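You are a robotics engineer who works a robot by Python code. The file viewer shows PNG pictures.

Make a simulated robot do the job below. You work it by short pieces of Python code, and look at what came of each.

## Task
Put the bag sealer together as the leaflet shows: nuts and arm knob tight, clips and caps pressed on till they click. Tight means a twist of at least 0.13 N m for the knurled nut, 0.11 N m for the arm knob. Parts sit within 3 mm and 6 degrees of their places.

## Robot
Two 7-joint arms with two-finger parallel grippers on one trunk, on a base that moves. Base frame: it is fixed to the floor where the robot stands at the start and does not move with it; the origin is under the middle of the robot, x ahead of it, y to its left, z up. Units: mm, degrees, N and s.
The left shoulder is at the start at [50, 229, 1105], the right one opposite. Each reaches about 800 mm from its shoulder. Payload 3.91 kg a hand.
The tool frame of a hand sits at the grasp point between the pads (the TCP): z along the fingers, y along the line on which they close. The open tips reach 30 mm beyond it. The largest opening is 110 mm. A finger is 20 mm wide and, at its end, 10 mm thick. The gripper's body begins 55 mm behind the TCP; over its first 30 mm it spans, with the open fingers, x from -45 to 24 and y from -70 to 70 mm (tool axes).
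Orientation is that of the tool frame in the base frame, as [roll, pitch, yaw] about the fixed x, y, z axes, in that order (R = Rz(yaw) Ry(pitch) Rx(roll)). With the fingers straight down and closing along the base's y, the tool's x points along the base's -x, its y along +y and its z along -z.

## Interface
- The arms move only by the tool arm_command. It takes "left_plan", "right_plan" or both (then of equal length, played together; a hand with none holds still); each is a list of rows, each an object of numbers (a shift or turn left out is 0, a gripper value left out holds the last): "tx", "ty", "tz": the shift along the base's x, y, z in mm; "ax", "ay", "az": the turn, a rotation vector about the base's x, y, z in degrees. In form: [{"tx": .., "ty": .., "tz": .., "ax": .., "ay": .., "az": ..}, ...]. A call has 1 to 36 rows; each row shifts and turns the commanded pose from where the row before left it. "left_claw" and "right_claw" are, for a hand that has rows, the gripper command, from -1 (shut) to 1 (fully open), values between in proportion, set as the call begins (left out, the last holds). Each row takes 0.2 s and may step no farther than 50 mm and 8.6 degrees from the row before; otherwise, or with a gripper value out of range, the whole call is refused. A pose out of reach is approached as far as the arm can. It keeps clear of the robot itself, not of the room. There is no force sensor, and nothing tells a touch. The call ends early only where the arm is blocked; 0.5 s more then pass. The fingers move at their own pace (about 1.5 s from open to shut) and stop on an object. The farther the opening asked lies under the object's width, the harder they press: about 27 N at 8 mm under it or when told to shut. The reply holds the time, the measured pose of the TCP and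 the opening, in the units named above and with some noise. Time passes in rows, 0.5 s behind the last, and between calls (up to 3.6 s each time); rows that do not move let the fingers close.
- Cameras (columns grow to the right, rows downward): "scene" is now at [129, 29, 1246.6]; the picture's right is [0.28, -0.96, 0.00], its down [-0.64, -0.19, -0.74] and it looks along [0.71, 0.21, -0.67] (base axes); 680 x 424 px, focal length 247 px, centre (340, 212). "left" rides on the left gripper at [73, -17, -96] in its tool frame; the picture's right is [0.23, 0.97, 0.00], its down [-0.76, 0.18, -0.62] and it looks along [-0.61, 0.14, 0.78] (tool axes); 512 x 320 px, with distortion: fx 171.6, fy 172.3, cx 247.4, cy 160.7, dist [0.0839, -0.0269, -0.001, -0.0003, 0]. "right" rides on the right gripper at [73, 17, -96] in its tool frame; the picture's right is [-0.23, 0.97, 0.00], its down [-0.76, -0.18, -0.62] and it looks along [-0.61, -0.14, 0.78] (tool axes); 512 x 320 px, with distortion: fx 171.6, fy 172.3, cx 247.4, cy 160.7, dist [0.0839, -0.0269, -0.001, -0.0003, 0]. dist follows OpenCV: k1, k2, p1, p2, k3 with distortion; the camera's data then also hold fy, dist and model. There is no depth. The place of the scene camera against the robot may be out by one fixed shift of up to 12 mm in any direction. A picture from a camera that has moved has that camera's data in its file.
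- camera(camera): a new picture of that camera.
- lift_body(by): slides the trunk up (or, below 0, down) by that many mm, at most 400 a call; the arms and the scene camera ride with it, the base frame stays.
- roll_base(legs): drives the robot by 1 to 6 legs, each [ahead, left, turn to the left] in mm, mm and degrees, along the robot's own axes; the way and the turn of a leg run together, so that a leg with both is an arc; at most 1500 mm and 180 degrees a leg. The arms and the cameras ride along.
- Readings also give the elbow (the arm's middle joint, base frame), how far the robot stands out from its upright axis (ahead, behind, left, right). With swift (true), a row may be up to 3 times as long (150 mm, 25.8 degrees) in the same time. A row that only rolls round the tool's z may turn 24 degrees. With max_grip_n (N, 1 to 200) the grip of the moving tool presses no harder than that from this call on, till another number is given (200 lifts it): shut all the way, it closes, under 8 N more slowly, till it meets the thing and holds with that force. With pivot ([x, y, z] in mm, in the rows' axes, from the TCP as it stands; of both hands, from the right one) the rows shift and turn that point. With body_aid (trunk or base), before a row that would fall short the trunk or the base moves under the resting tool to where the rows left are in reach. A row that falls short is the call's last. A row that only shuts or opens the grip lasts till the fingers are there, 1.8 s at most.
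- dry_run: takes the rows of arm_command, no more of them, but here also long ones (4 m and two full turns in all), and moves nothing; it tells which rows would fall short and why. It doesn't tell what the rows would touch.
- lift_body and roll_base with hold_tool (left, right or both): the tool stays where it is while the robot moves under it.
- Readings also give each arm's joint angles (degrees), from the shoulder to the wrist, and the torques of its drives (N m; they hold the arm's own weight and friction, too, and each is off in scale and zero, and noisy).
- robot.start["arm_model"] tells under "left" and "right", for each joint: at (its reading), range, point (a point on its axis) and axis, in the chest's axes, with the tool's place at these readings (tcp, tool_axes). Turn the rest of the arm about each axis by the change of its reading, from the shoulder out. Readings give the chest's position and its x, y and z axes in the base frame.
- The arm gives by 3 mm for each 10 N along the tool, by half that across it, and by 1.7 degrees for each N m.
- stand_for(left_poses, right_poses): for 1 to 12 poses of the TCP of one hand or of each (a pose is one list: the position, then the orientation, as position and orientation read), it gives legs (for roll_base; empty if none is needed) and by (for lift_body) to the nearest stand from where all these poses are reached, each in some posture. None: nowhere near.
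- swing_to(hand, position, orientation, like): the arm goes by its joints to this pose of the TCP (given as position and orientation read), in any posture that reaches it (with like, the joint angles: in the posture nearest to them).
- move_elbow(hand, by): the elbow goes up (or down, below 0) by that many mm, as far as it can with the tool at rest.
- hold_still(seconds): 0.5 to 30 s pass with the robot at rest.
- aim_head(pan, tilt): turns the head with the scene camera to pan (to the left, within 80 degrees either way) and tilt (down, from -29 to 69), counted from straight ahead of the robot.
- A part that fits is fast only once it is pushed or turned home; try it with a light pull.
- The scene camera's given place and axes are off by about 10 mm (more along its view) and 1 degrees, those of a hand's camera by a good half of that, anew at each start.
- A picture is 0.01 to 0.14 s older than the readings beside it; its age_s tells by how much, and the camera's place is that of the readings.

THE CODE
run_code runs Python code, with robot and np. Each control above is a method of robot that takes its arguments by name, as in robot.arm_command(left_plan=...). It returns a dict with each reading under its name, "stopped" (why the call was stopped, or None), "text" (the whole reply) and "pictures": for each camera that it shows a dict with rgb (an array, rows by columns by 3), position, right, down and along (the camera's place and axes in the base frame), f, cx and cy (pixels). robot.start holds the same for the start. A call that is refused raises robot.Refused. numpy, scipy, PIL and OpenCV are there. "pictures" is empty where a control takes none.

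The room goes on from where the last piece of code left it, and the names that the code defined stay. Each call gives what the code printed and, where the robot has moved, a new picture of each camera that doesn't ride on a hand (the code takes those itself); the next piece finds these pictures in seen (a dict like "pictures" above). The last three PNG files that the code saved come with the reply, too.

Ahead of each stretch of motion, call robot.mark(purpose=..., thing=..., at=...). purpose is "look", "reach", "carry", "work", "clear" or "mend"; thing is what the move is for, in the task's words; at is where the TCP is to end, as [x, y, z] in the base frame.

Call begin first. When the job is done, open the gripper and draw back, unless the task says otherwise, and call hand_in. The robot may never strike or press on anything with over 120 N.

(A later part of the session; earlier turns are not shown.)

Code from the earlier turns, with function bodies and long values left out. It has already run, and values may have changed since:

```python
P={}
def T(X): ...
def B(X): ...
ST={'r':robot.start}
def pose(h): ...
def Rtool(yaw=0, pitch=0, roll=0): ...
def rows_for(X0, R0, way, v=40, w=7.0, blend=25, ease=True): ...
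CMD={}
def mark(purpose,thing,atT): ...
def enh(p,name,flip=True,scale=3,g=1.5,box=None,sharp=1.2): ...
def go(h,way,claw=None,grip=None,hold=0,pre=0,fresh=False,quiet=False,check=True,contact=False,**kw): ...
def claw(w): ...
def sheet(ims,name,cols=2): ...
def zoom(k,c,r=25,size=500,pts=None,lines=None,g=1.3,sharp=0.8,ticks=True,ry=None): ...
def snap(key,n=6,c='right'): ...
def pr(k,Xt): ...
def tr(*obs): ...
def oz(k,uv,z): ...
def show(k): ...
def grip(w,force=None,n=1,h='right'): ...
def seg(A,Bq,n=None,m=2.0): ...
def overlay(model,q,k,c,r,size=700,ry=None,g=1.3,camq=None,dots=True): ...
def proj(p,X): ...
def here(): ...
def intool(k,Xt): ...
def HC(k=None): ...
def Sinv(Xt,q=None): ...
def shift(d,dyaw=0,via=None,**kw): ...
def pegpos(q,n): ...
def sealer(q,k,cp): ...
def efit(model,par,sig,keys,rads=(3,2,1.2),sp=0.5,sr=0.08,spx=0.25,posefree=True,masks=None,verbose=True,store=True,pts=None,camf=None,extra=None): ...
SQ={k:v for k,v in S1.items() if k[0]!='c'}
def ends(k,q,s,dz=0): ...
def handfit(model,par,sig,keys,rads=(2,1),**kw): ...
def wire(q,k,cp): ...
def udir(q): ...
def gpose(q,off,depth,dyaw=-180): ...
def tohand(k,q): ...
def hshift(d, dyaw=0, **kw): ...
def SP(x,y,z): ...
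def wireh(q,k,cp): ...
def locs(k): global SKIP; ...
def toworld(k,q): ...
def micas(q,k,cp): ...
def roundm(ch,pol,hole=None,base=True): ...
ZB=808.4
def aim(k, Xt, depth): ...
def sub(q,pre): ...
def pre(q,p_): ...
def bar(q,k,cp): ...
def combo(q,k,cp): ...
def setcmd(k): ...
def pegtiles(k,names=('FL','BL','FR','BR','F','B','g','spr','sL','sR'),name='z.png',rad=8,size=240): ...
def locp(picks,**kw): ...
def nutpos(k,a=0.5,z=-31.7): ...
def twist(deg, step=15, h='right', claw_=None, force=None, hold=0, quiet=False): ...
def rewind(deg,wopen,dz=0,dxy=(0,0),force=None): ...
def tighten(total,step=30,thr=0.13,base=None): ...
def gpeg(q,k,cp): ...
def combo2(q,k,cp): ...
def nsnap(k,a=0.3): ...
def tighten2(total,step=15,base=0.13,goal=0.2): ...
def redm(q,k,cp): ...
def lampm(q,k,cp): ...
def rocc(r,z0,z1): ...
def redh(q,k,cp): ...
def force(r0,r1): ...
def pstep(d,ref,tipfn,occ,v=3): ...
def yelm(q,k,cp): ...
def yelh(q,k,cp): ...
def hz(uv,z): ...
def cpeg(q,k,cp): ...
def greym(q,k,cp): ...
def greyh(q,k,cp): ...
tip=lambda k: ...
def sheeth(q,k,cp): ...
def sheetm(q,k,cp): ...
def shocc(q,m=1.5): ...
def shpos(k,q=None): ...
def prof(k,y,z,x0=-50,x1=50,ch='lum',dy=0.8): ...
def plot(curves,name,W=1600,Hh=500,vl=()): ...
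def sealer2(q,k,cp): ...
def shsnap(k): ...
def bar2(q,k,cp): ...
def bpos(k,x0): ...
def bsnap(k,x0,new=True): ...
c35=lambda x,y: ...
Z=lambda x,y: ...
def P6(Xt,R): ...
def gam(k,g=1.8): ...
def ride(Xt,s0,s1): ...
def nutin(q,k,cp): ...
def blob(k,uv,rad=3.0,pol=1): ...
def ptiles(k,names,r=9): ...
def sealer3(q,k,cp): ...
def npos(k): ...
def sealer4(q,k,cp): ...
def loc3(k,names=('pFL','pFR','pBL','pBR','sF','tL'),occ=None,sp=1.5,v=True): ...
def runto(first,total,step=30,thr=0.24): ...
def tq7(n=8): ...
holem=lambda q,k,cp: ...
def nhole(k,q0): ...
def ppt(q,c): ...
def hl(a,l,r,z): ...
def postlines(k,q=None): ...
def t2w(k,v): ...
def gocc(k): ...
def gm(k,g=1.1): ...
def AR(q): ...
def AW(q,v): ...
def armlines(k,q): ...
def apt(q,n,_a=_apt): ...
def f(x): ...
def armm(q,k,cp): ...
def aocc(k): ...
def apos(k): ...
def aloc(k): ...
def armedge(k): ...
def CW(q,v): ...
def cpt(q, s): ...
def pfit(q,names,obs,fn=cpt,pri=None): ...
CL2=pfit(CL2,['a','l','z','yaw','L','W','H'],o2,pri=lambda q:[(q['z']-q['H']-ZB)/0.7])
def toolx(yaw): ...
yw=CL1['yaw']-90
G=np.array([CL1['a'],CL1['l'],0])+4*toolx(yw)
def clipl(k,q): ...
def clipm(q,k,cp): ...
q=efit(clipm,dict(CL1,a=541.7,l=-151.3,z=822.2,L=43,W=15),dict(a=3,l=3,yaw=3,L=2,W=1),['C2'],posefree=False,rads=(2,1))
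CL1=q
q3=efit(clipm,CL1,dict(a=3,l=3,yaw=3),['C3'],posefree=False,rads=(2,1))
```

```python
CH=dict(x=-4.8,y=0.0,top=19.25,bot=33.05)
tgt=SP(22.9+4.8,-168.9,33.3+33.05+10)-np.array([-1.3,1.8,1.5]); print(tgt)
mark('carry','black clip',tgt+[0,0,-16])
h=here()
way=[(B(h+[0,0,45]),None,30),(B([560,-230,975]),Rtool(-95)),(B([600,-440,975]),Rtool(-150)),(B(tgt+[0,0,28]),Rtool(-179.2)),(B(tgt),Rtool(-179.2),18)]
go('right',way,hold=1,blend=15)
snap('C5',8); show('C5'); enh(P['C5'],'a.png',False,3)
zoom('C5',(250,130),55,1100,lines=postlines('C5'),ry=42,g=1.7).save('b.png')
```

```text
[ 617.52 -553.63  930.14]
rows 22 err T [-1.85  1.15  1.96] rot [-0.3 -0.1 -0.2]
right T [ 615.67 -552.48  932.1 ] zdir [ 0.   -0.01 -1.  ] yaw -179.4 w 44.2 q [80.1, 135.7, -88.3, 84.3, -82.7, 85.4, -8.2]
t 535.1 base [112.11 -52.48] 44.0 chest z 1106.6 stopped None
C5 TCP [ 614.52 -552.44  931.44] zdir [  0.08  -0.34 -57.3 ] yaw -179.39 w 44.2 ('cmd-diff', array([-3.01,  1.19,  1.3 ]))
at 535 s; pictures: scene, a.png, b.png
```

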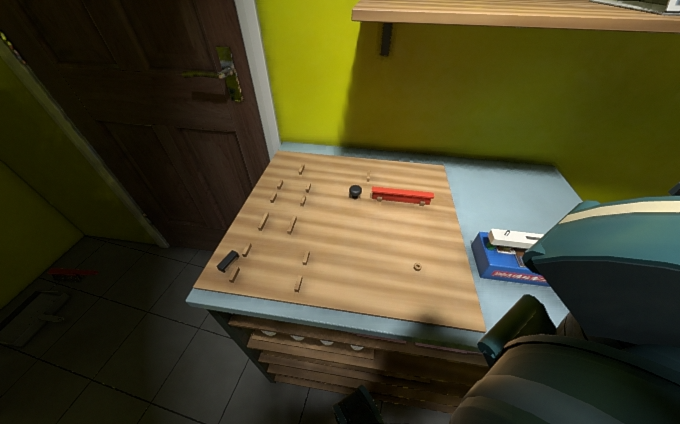

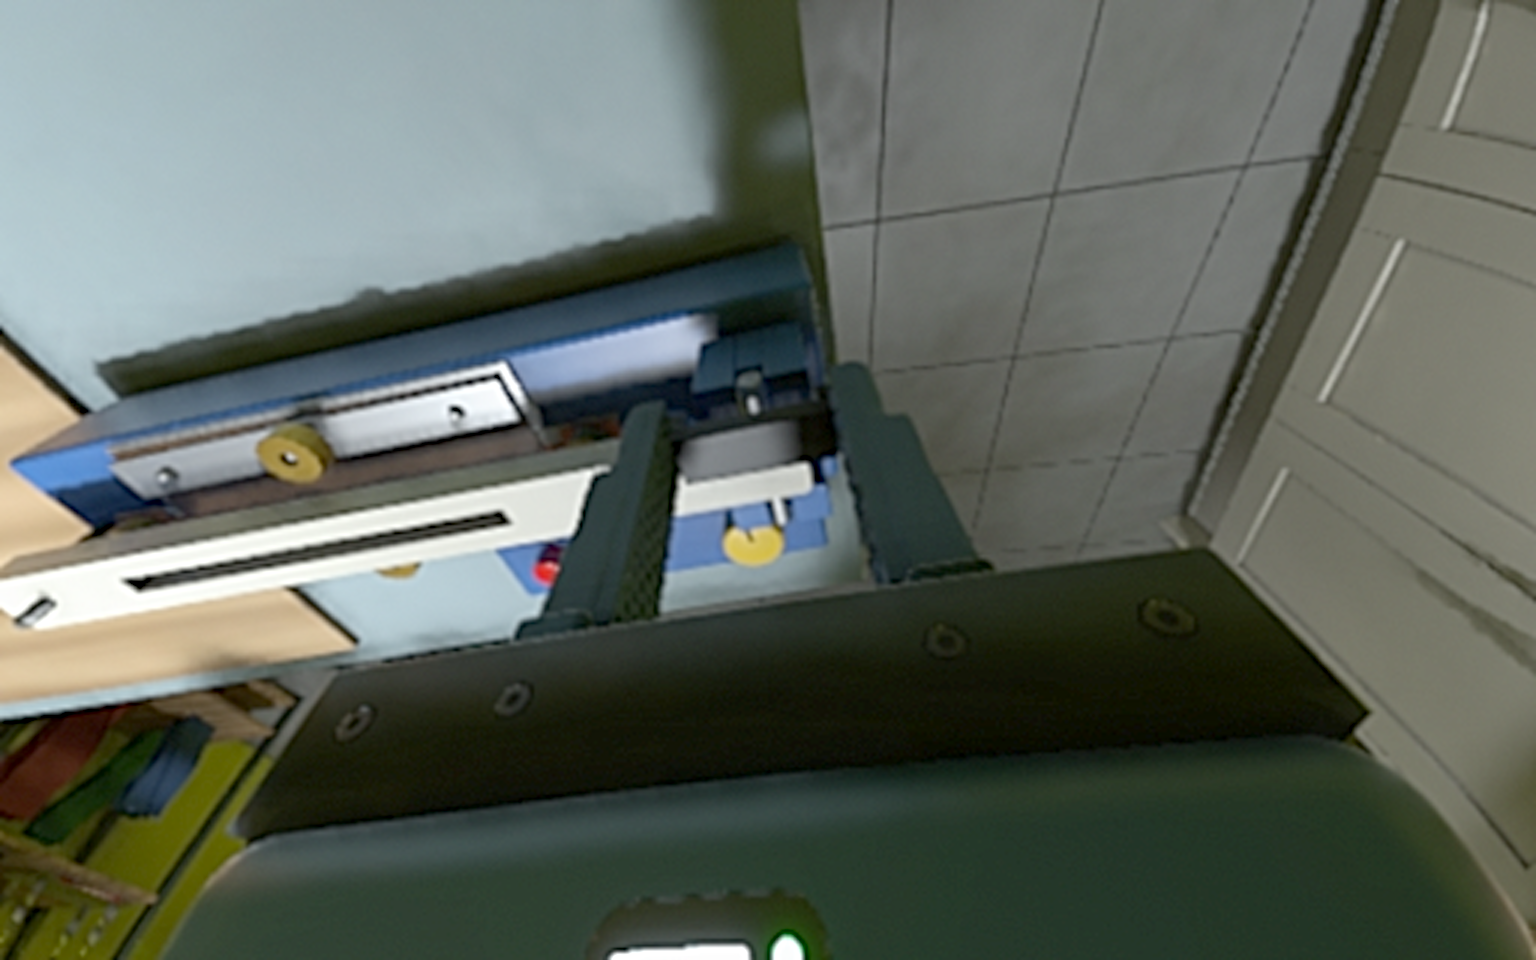

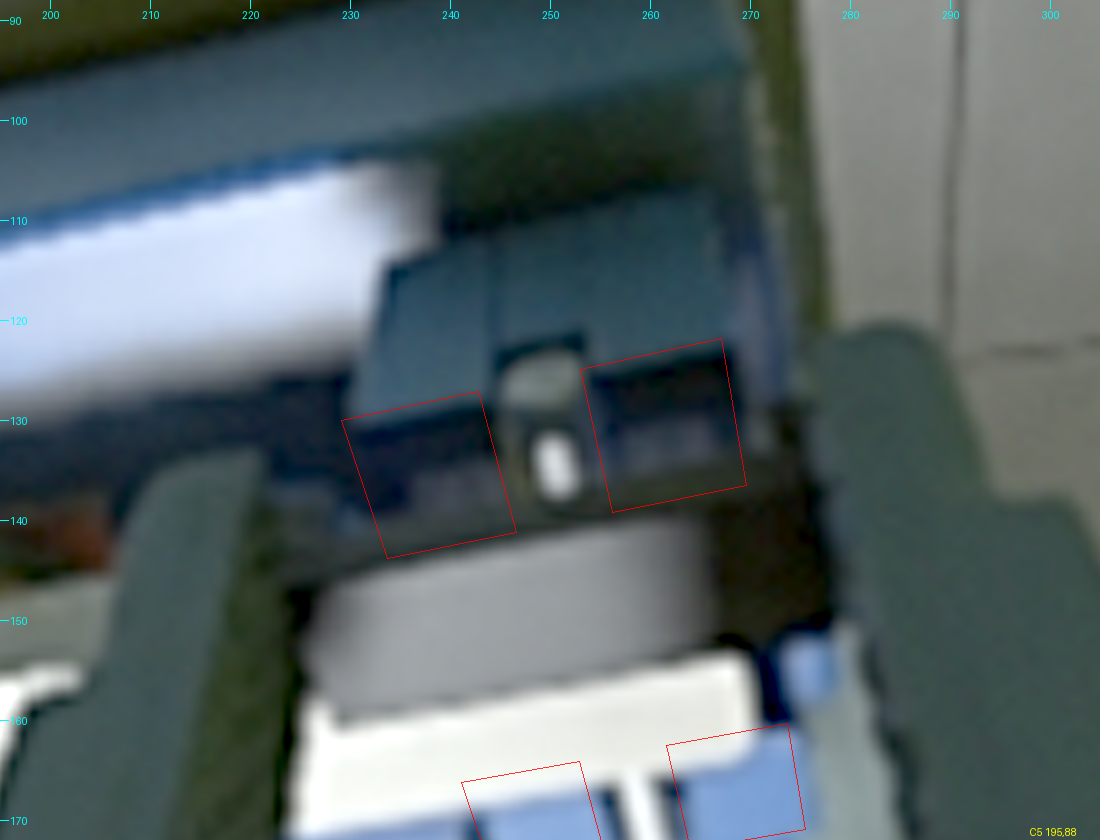

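```python
def postm(q,k,cp):
    # outer face of one post seen from +x; q: dx,dy,dz offset, s side
    s=q['s']; xo=q['xf']; W=lambda x,y,z:SP(x+q['dx'],y+q['dy'],z+q['dz']); yc=-168.9; h=q['h']; sw=q['sw']; zt=33.3; ch='g'
    E=[(seg(W(xo,yc+h,zt),W(xo,yc+sw,zt),8,1.5),ch,0),(seg(W(xo,yc-sw,zt),W(xo,yc-h,zt),8,1.5),ch,0),
       (seg(W(xo,yc+h,2),W(xo,yc+h,zt),10,2),ch,0),(seg(W(xo,yc-h,2),W(xo,yc-h,zt),10,2),ch,0),
       (seg(W(xo,yc-h,-2),W(xo,yc+h,-2),10,2),ch,0)]
    return E
P['C5']['occ']=[]
qp=efit(postm,dict(s=1,xf=30.3,dx=0,dy=0,dz=0,h=18,sw=4.6),dict(dx=2,dy=2,dz=1,h=0.5),['C5'],posefree=False,rads=(1.5,1))
overlay(postm,qp,'C5',(250,122),30,1000,ry=22,g=1.8).save('a.png')
def cliph(q,k,cp):
    pt=lambda s:cpt(q,s)
    return [(seg(pt('--t'),pt('+-t'),20,2),'lum',0),(seg(pt('++t'),pt('-+t'),20,2),'lum',0)]
CQ=dict(a=4.8,l=0,z=-19.25,yaw=90,L=44.5,W=15.2,H=14)
Lh=[proj(HC(),B(np.array([cpt(CQ,s) for s in('++t','+-t','--t','-+t','++t')]))),proj(HC(),B(np.array([cpt(CQ,s) for s in('++t','++b','-+b','-+t')])))]
sheet([zoom(k,(251,145),35,900,ry=22,g=2.2,lines=Lh) for k in('C4','C5')],'b.png',1)
```

```text
dx=0.21(0.36) dy=-1.36(0.11) dz=1.05(0.74) h=17.82(0.12)
  C5 43 med 0.14 in 0.84
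at 535 s; pictures: a.png, b.png
```

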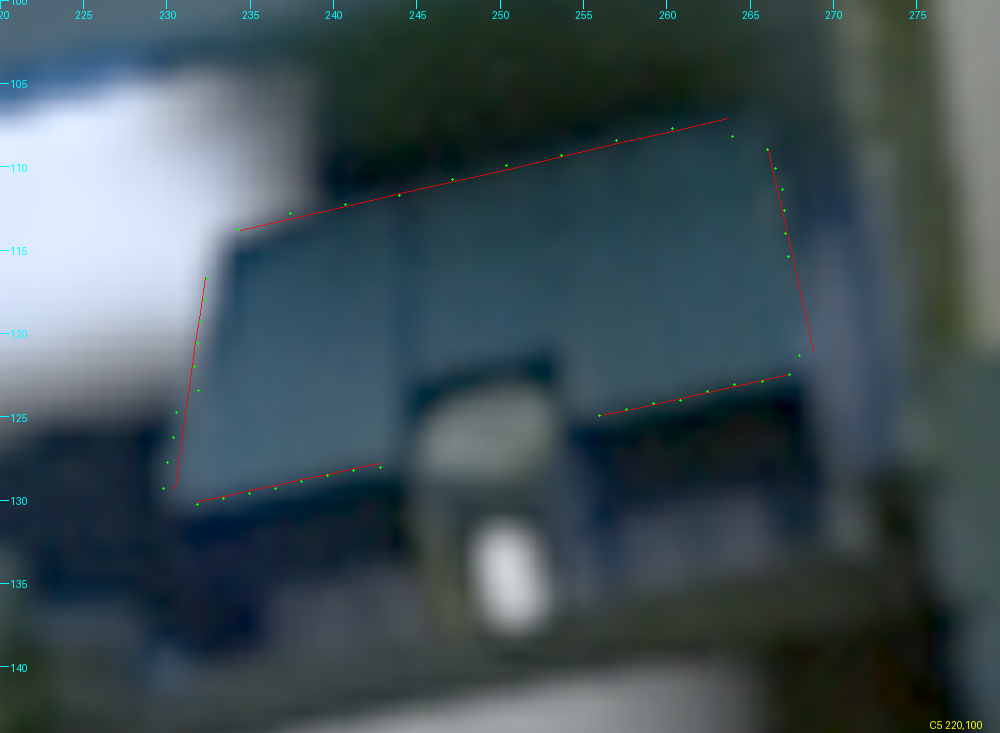

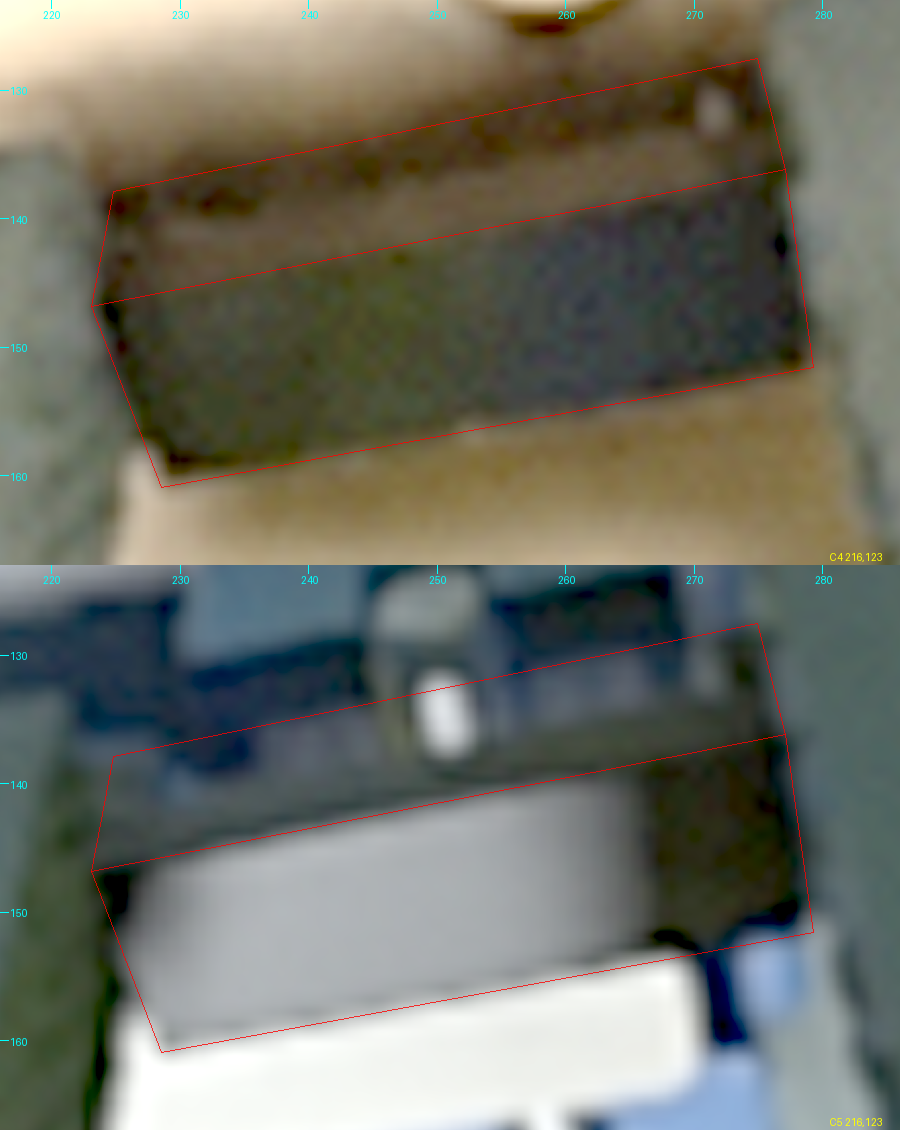

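```python
print(intool('C5',SP(30.3-7.5+0.2,-168.9-1.1,33.3+0.7)), intool('C5',SP(30.1-7.5,-168.9-1.1,33.3)))
# pin stub / far post as depth check
print(Sinv(oz('C5',(249.1,126.3),SQ['z']+33.3)) if 'z' in SQ else SQ)
sheet([zoom('C5',(260,168),25,900,ry=15,lines=postlines('C5'))],'a.png',1)
```

```text
[-3.04  0.26 42.15] [-3.44  0.25 42.85]
[  30.12 -169.93   33.3 ]
at 535 s; pictures: a.png
```

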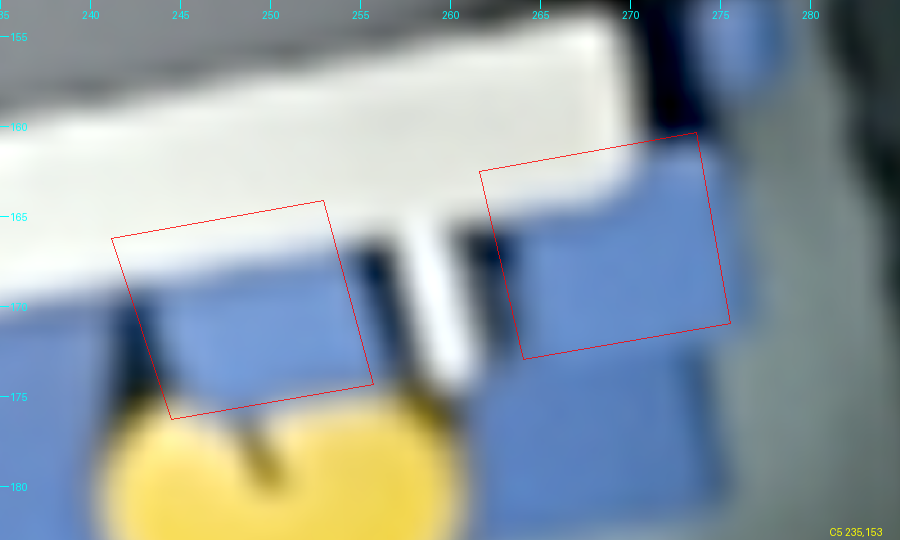

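```python
shift([1.6,-0.2,-7.5],v=8,hold=1)
r0=ST['r']
snap('C6',8); show('C6'); P['C6']['occ']=[]
qp6=efit(postm,dict(qp,dx=0,dy=-1,dz=0.5,h=17.8),dict(dx=2,dy=2,dz=0.3),['C6'],posefree=False,rads=(1.5,1))
print(intool('C6',SP(30.3-7.5+qp6['dx'],-168.9+qp6['dy']+0.25,33.3+qp6['dz'])))
overlay(postm,qp6,'C6',(250,130),35,1000,ry=26,g=1.8).save('a.png')
```

```text
rows 3 err T [-1.68  0.92  1.96] rot [-0.3 -0.1 -0.2]
right T [ 617.45 -552.91  924.6 ] zdir [ 0.   -0.01 -1.  ] yaw -179.4 w 44.2 q [80.5, 135.2, -89.5, 84.0, -82.9, 84.4, -8.2]
t 535.9 base [112.07 -52.57] 44.0 chest z 1106.6 stopped None
C6 TCP [ 616.11 -551.97  923.96] zdir [  0.16  -0.28 -57.3 ] yaw -179.36 w 44.2 ('cmd-diff', array([-3.02,  1.85,  1.32]))
dx=-0.17(0.16) dy=-0.56(0.14) dz=0.45(0.29)
  C6 38 med 0.17 in 0.84 
[-5.05 -0.02 34.91]
at 536 s; pictures: scene, a.png
```

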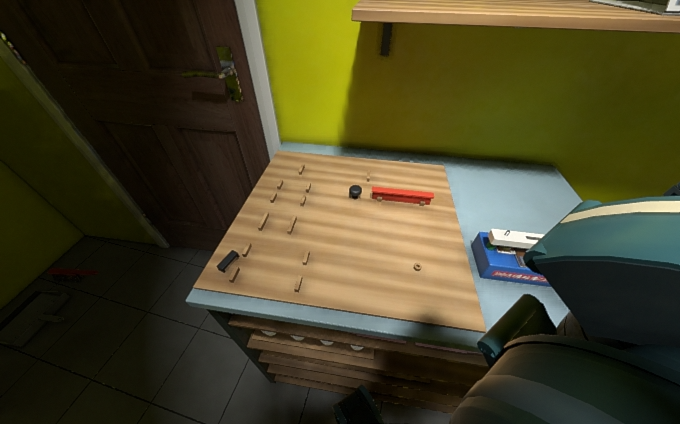

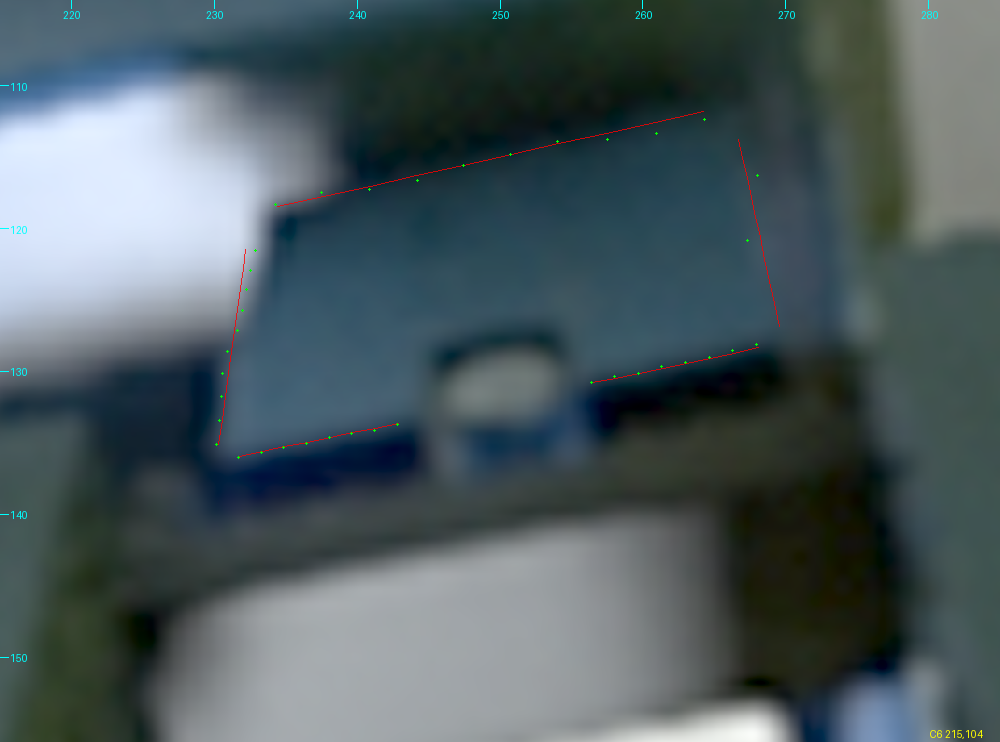

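```python
mark('work','black clip',here()+[0,0,-9])
def step(dz,dxy=(0,0),v=6):
    shift([dxy[0],dxy[1],dz],v=v,hold=1,contact=True,quiet=True); X,R=pose('right'); F=force(r0,ST['r'])
    print('cmd z %.1f'%here()[2],'TCP',T(X),'F',F,'w',ST['r']['right_width']); return F
F=step(-7,(-0.2,0))
snap('C7',6); show('C7')
if F[2]>-12:
    F=step(-3); snap('C8',6); show('C8')
sheet([zoom(k,(250,135),35,900,ry=26,g=1.8) for k in('C7','C8') if k in P],'a.png',2)
```

```text
cmd z 915.6 TCP [ 617.02 -551.86  917.6 ] F [ 0.68  0.79 -0.38] w 44.2
C7 TCP [ 615.83 -551.99  916.9 ] zdir [  0.07  -0.33 -57.3 ] yaw -179.37 w 44.2 ('cmd-diff', array([-3.09,  1.84,  1.27]))
cmd z 912.6 TCP [ 615.72 -552.61  917.2 ] F [ 0.53  0.3  -7.23] w 44.2
C8 TCP [ 615.88 -552.88  916.28] zdir [  0.22  -0.32 -57.3 ] yaw -179.38 w 44.2 ('cmd-diff', array([-3.05,  0.95,  3.65]))
at 537 s; pictures: scene, a.png
```

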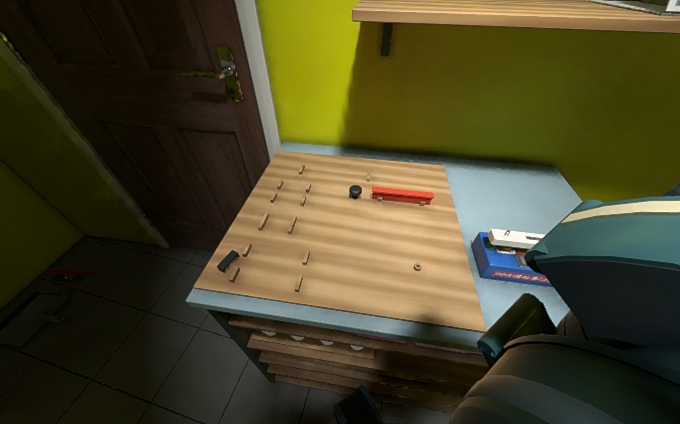

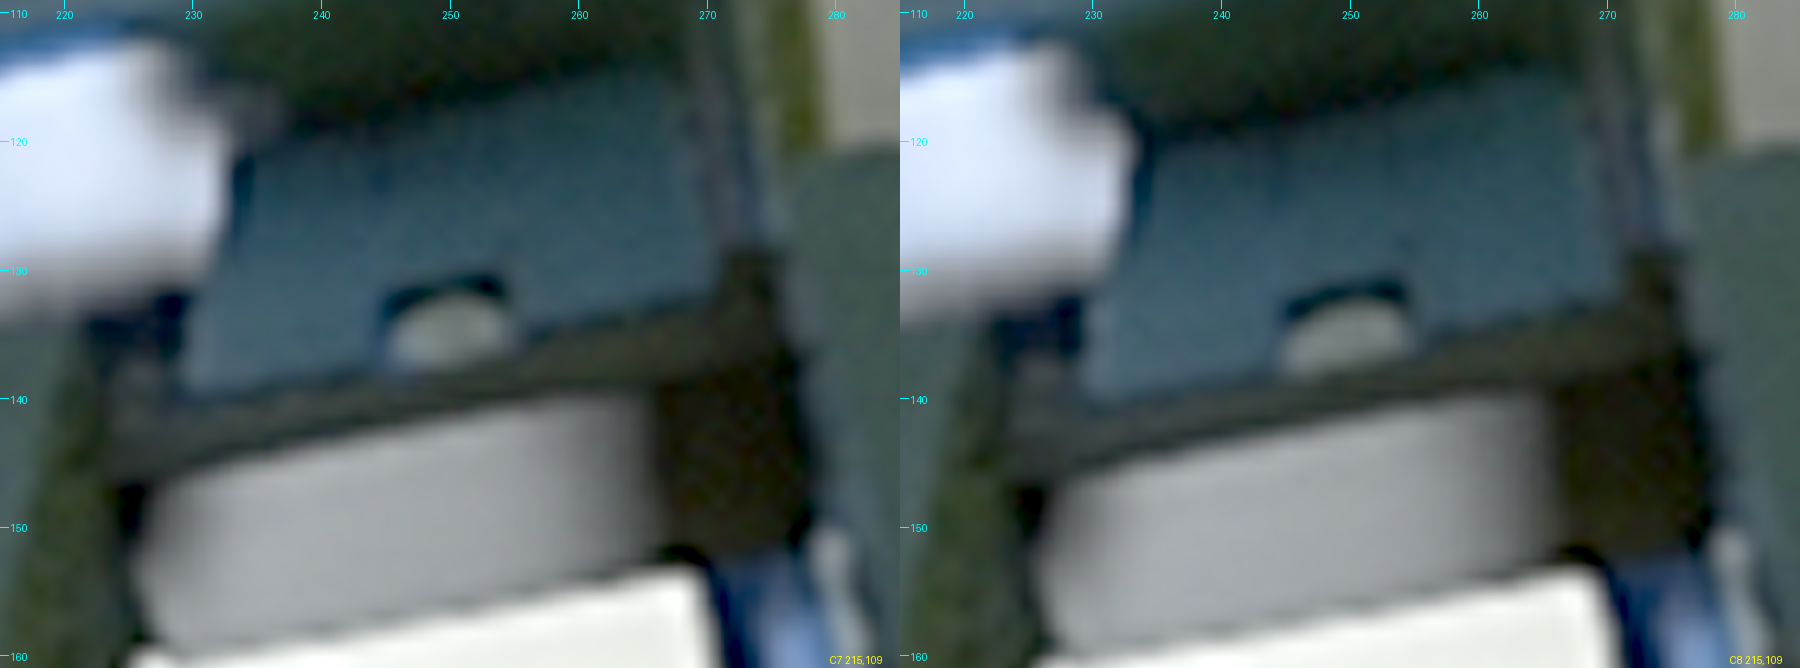

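```python
F=step(-3); snap('C9',6); show('C9')
F=step(-3); snap('Ca',6); show('Ca')
sheet([zoom(k,(250,135),35,900,ry=26,g=1.8) for k in('C8','C9','Ca') if k in P],'a.png',2)
```

```text
cmd z 909.6 TCP [ 616.26 -552.62  915.3 ] F [  0.08   1.22 -12.86] w 44.2
C9 TCP [ 615.27 -552.38  915.21] zdir [  0.03  -0.18 -57.3 ] yaw -179.45 w 44.2 ('cmd-diff', array([-3.65,  1.45,  5.57]))
cmd z 906.6 TCP [ 616.26 -552.62  915.3 ] F [  3.43   0.72 -21.24] w 44.2
Ca TCP [ 615.27 -552.39  915.21] zdir [ -0.05  -0.24 -57.3 ] yaw -179.44 w 44.2 ('cmd-diff', array([-3.66,  1.44,  8.57]))
at 539 s; pictures: scene, a.png
```

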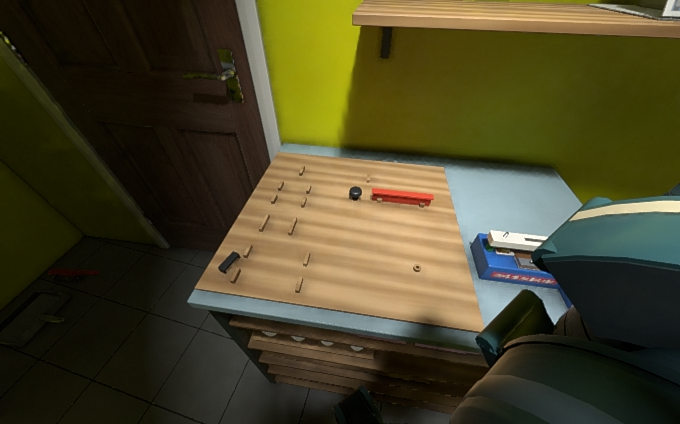

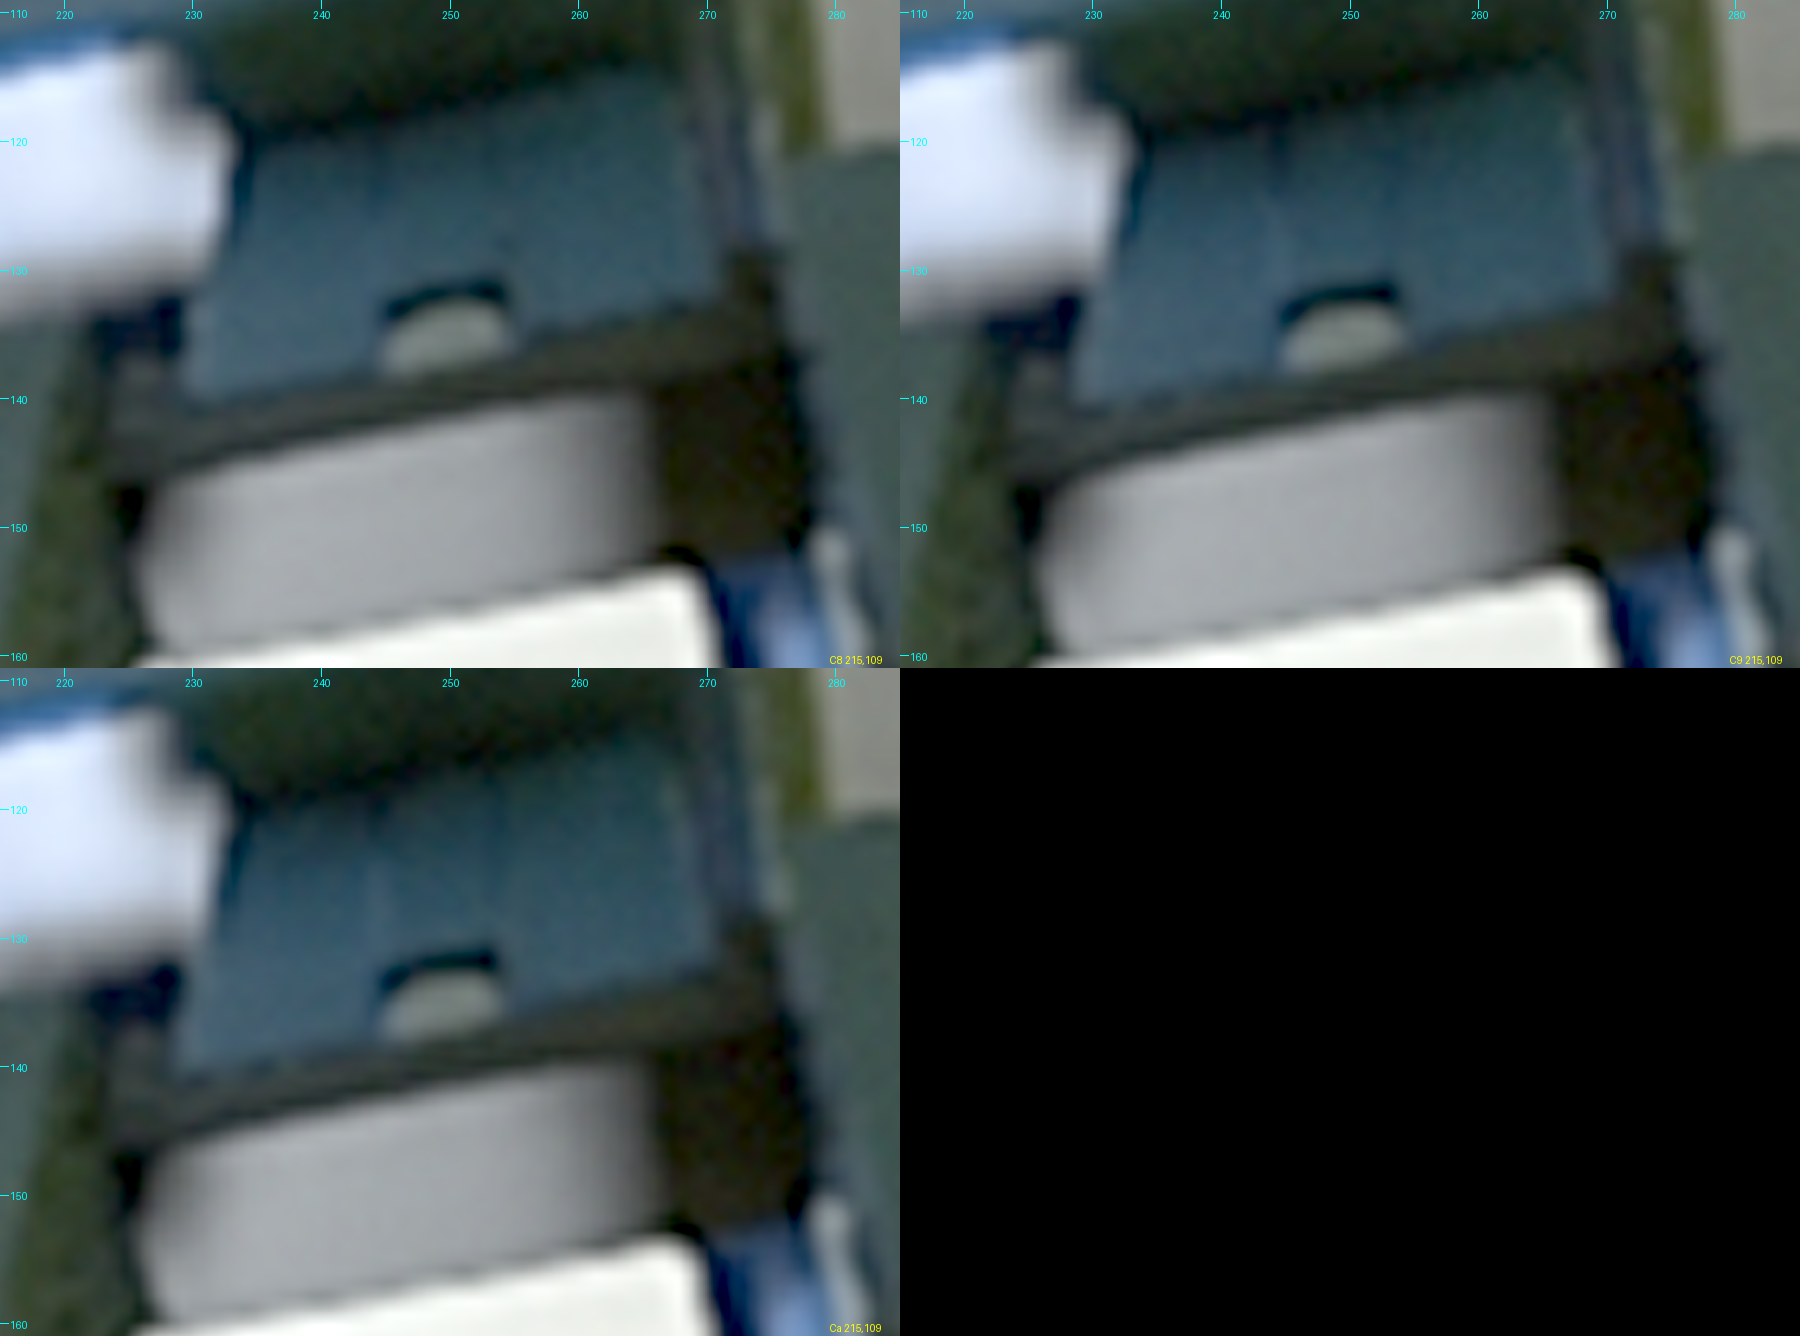

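```python
print(ST['r']['chest position'], ST['r']['right_joint angles'], r0['chest position'])
F=step(10.6,v=7); snap('Cb',6); show('Cb')
sheet([zoom(k,(250,135),35,900,ry=26,g=1.8) for k in('Ca','Cb') if k in P],'a.png',2)
```

```text
[123.5, -4.9, 1110.9] [83.5, 134.8, -91.9, 83.4, -84.8, 84.2, -8.4] [125.2, -5.2, 1106.6]
cmd z 917.2 TCP [ 616.35 -552.66  915.3 ] F [ 3.97  0.02 10.34] w 44.2
Cb TCP [ 615.44 -553.19  915.13] zdir [ -0.19  -0.17 -57.3 ] yaw -179.33 w 44.2 ('cmd-diff', array([-3.48,  0.64, -2.1 ]))
at 540 s; pictures: scene, a.png
```

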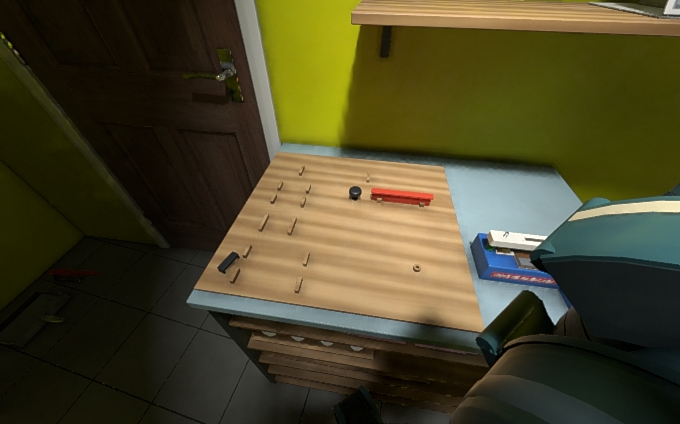

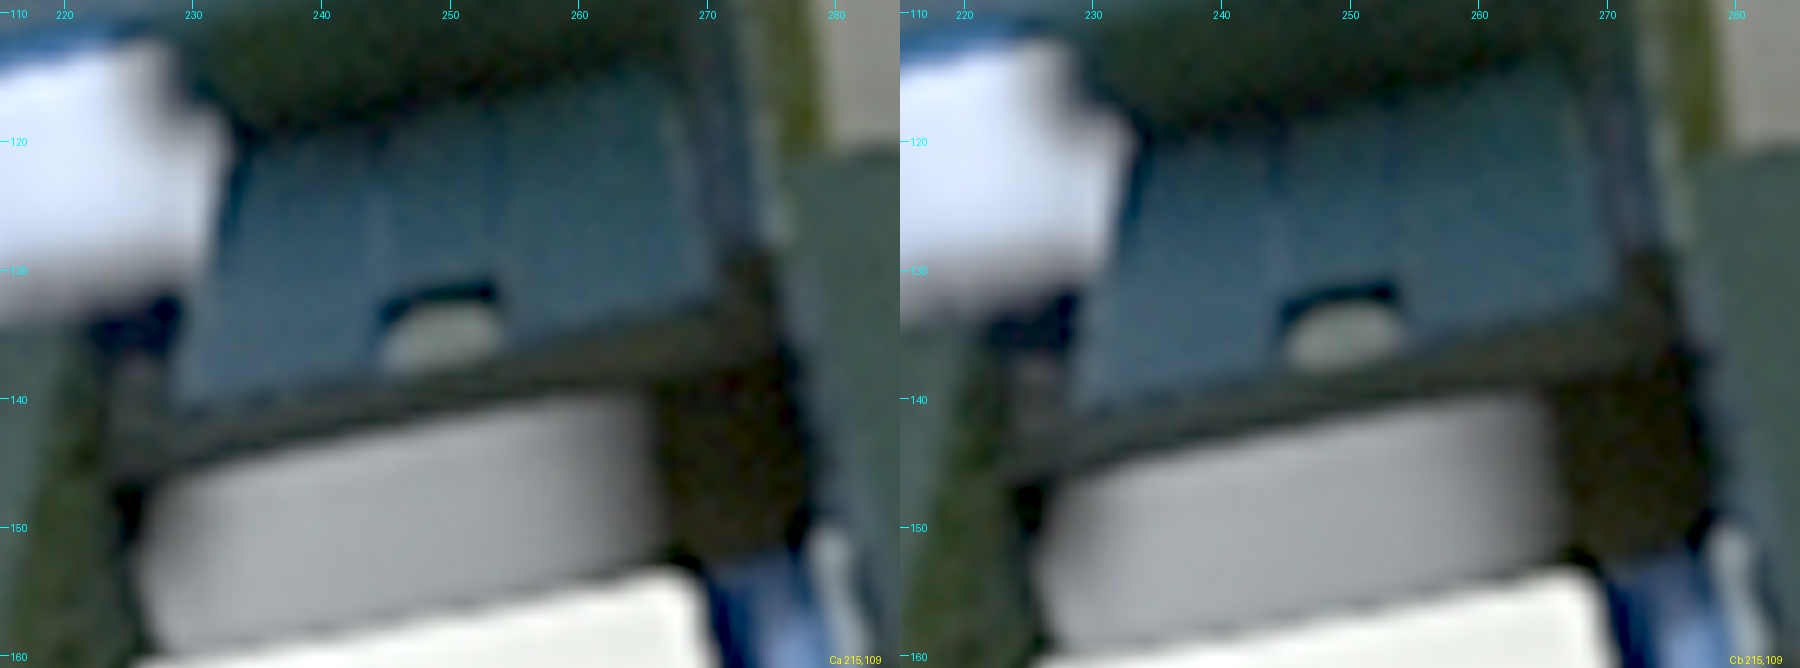

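```python
def fingers_xy(c,yaw,w,z):
    tx=toolx(yaw); ty=np.array([-np.sin(np.radians(yaw)),np.cos(np.radians(yaw)),0]); c=np.array([c[0],c[1],z])
    return [np.array([c+x*tx+s*y*ty for x,y in((-10,w/2),(10,w/2),(10,w/2+10.5),(-10,w/2+10.5),(-10,w/2))]) for s in(1,-1)]
yw=CL2['yaw']-90; G2=np.array([CL2['a'],CL2['l'],0])-4*toolx(yw)
sheet([zoom(k,(125,85),95,1300,ry=50,lines=[pr(k,f) for f in fingers_xy(G2,yw,52,ZB+3)]) for k in('w1','w2')],'b.png',1)
```

```text
at 540 s; pictures: b.png
```

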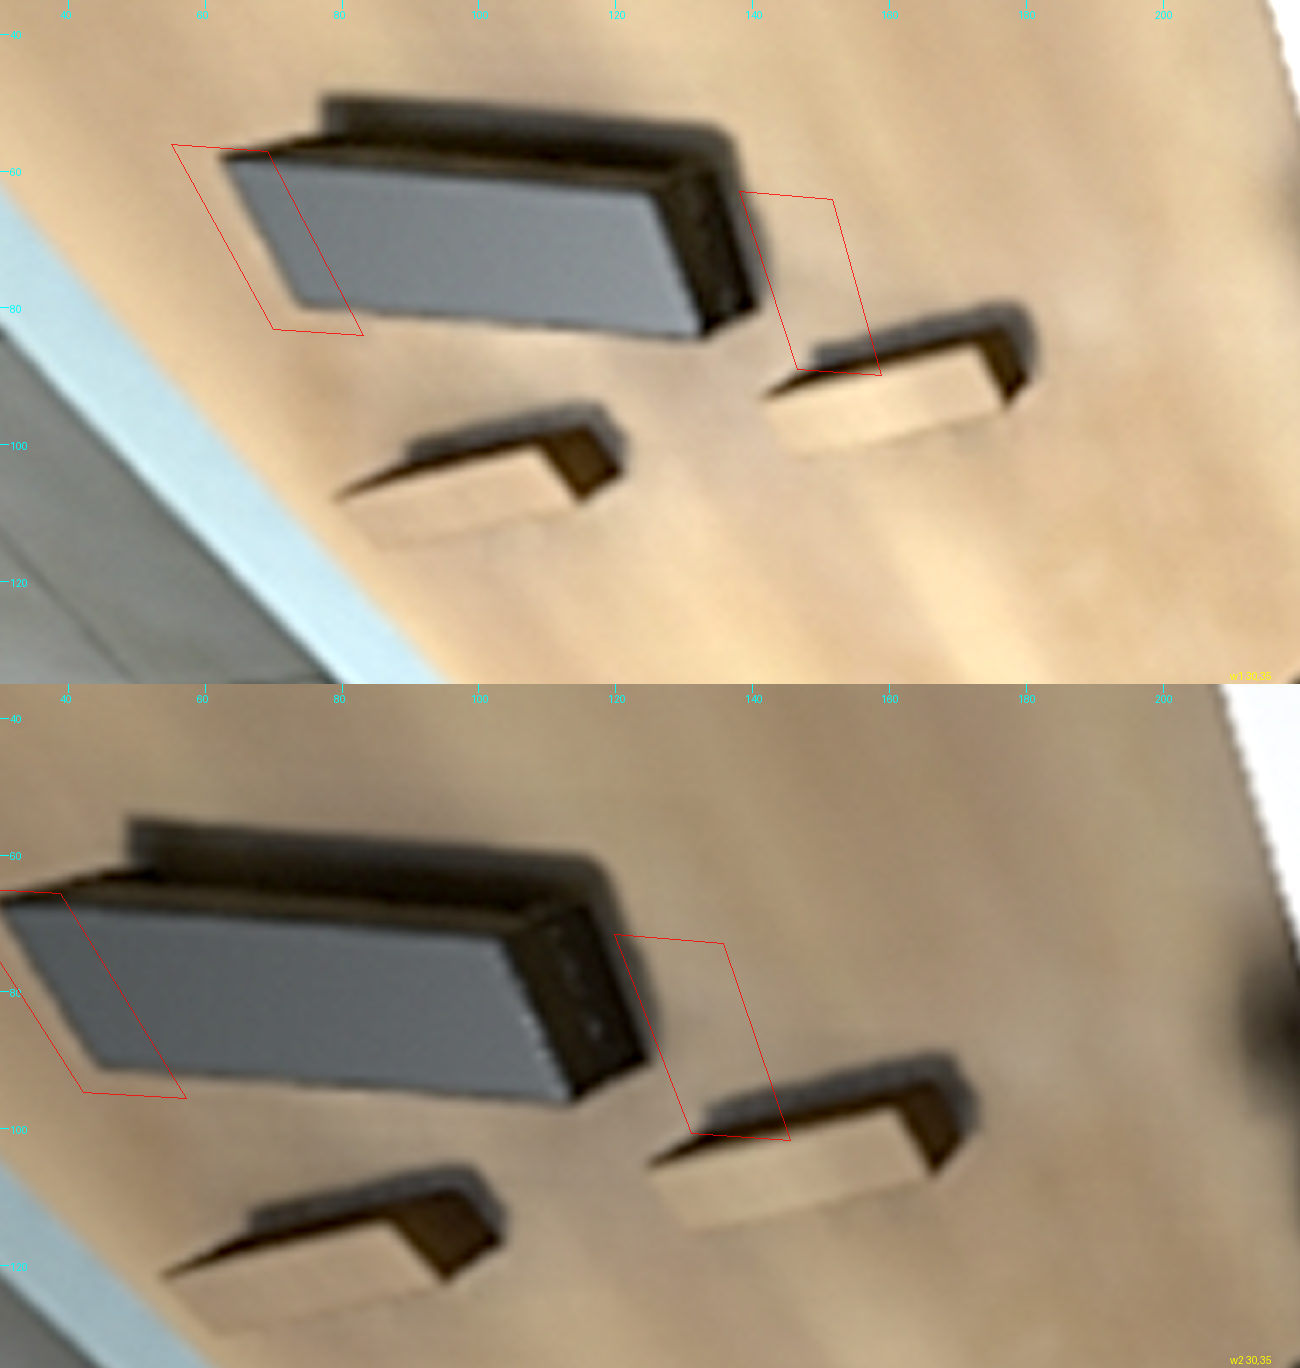

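```python
RB=[tr(('w1',(141.5,93.2)),('w2',(124.8,105.4))),tr(('w1',(173,85.4)),('w2',(160.7,96.5))),tr(('w1',(177.2,94.6)),('w2',(166.5,106.7))),tr(('w1',(180.8,89)),('w2',(172,99.7)))]
RA=[tr(('w1',(79,107.7)),('w2',(53.7,121.6))),tr(('w1',(108.5,100)),('w2',(86.3,113))),tr(('w1',(115,108.3)),('w2',(95,122.2))),tr(('w1',(120.8,103.6)),('w2',(103.3,116.3)))]
for z in(818,820,822): print(z,oz('w1',(141.5,93.2),z),oz('w2',(124.8,105.4),z),oz('w2',(160.7,96.5),z),oz('w2',(166.5,106.7),z))
print(oz('w2',(172,99.7),ZB),oz('w2',(166.3,92.7),ZB))
for f in fingers_xy(G2,yw,52,0): print(f[:4,:2].round(1).tolist())
```

```text
[505.67 237.87 815.19] [0.1, 0.1]
[536.07 238.72 816.07] [0.3, 0.3]
[534.58 230.19 813.12] [0.1, 0.1]
[533.05 230.23 796.34] [0.1, 0.1]
[443.13 237.18 814.99] [0.1, 0.1]
[475.74 238.71 817.46] [0.2, 0.2]
[474.91 230.62 816.17] [0.1, 0.1]
[473.59 230.69 804.29] [0.1, 0.1]
818 [507.51 238.28 818.  ] [507.8  238.64 818.  ] [537.03 239.4  818.  ] [537.18 231.7  818.  ]
820 [508.79 238.66 820.  ] [509.34 239.1  820.  ] [538.12 239.85 820.  ] [538.27 232.27 820.  ]
822 [510.07 239.04 822.  ] [510.89 239.57 822.  ] [539.22 240.3  822.  ] [539.37 232.84 822.  ]
[539.07 233.23 808.4 ] [537.49 238.98 808.4 ]
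[[509.8, 239.4], [515.1, 258.7], [525.3, 255.8], [519.9, 236.6]]
[[459.7, 253.4], [465.1, 272.7], [455.0, 275.5], [449.6, 256.3]]
at 540 s; pictures: none, as the robot has not moved
```

```python
yw=CL2['yaw']+90; G2=np.array([CL2['a'],CL2['l'],0])-4.5*toolx(yw)
for f in fingers_xy(G2,yw,54,0): print(f[:4,:2].round(1).tolist())
h=here()
mark('clear','black clip',h+[0,0,40])
way=[(B(h+[0,0,42]),None,25),(B([595,-440,985]),Rtool(215)),(B([565,-240,985]),Rtool(280)),(B([525,20,965]),Rtool(355)),(B(G2+[0,-15,915]),Rtool(yw)),(B(G2+[0,0,885]),Rtool(yw)),(B(G2+[1,-1,862]),Rtool(yw),25)]
X0,R0=CMD['right']; rows=rows_for(X0,R0,way,w=8.2,blend=15); print(len(rows),max(np.linalg.norm([r['ax'],r['ay'],r['az']]) for r in rows))
def merged(rows,n=2): return [{k:sum(r[k] for r in rows[i:i+n]) for k in rows[0]} for i in range(0,len(rows),n)]
print(robot.dry_run(right_plan=merged(rows))['text'])
```

```text
[[466.4, 281.1], [461.0, 261.9], [450.9, 264.7], [456.3, 284.0]]
[[518.4, 266.6], [513.0, 247.3], [523.1, 244.5], [528.5, 263.8]]
36 8.102913688097926
every row is in reach
at 540 s; pictures: scene
```

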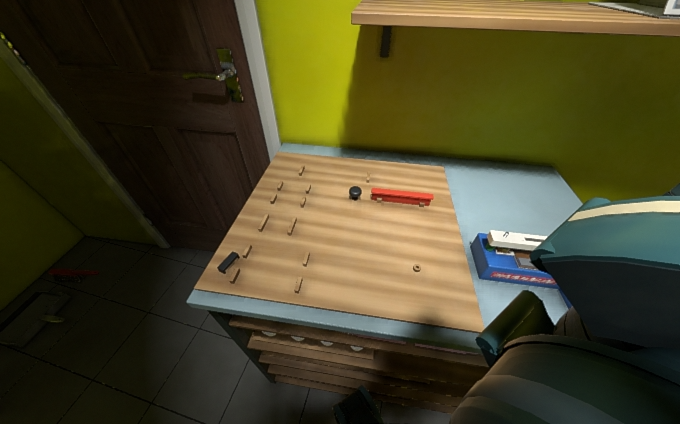

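```python
go('right',[(B(h+[0,0,-2]),None,2),(B(h+[0,0,38]),None,22)],claw=claw(56),pre=1,blend=1,contact=True)
snap('Cc',6); show('Cc')
mark('reach','black clip',G2+[0,0,840.5])
way=[(B([595,-440,985]),Rtool(215)),(B([565,-240,985]),Rtool(280)),(B([525,20,965]),Rtool(355)),(B(G2+[0,-15,915]),Rtool(yw)),(B(G2+[0,0,885]),Rtool(yw)),(B(G2+[1,-1,862]),Rtool(yw),25)]
go('right',way,w=8.2,blend=20,hold=1)
snap('D1',8); show('D1'); enh(P['D1'],'a.png',False,3)
sheet([zoom('Cc',(250,115),45,900,ry=32,g=1.8),zoom('D1',pr('D1',[CW(CL2,[0,0,-5])])[0],45,900,lines=clipl('D1',CL2),ry=32,g=1.8)],'b.png')
```

```text
rows 6 err T [-2.53  0.49  2.86] rot [ 0.  -0.3 -0.3]
right T [ 616.4  -553.33  958.1 ] zdir [ 0.01  0.   -1.  ] yaw -179.5 w 56.2 q [79.5, 135.6, -84.6, 83.5, -82.3, 88.6, -8.6]
t 541.4 base [112.07 -52.57] 44.0 chest z 1110.0 stopped None
Cc TCP [ 615.37 -553.06  957.39] zdir [  0.33  -0.03 -57.3 ] yaw -179.42 w 56.2 ('cmd-diff', array([-3.55,  0.76,  2.16]))
rows 35 err T [-2.04  1.69  0.9 ] rot [-0.03 -0.1  -0.27]
right T [488.66 264.93 862.9 ] zdir [ 0. -0. -1.] yaw 74.1 w 56.2 q [78.8, 15.9, -84.3, 81.9, -101.1, 91.0, -145.0]
t 548.6 base [112.16 -52.61] 44.0 chest z 1109.0 stopped None
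D1 TCP [488.47 265.41 862.12] zdir [  0.04  -0.01 -57.3 ] yaw 74.14 w 56.2 ('cmd-diff', array([-2.23,  2.18,  0.12]))
at 549 s; pictures: scene, a.png, b.png
```

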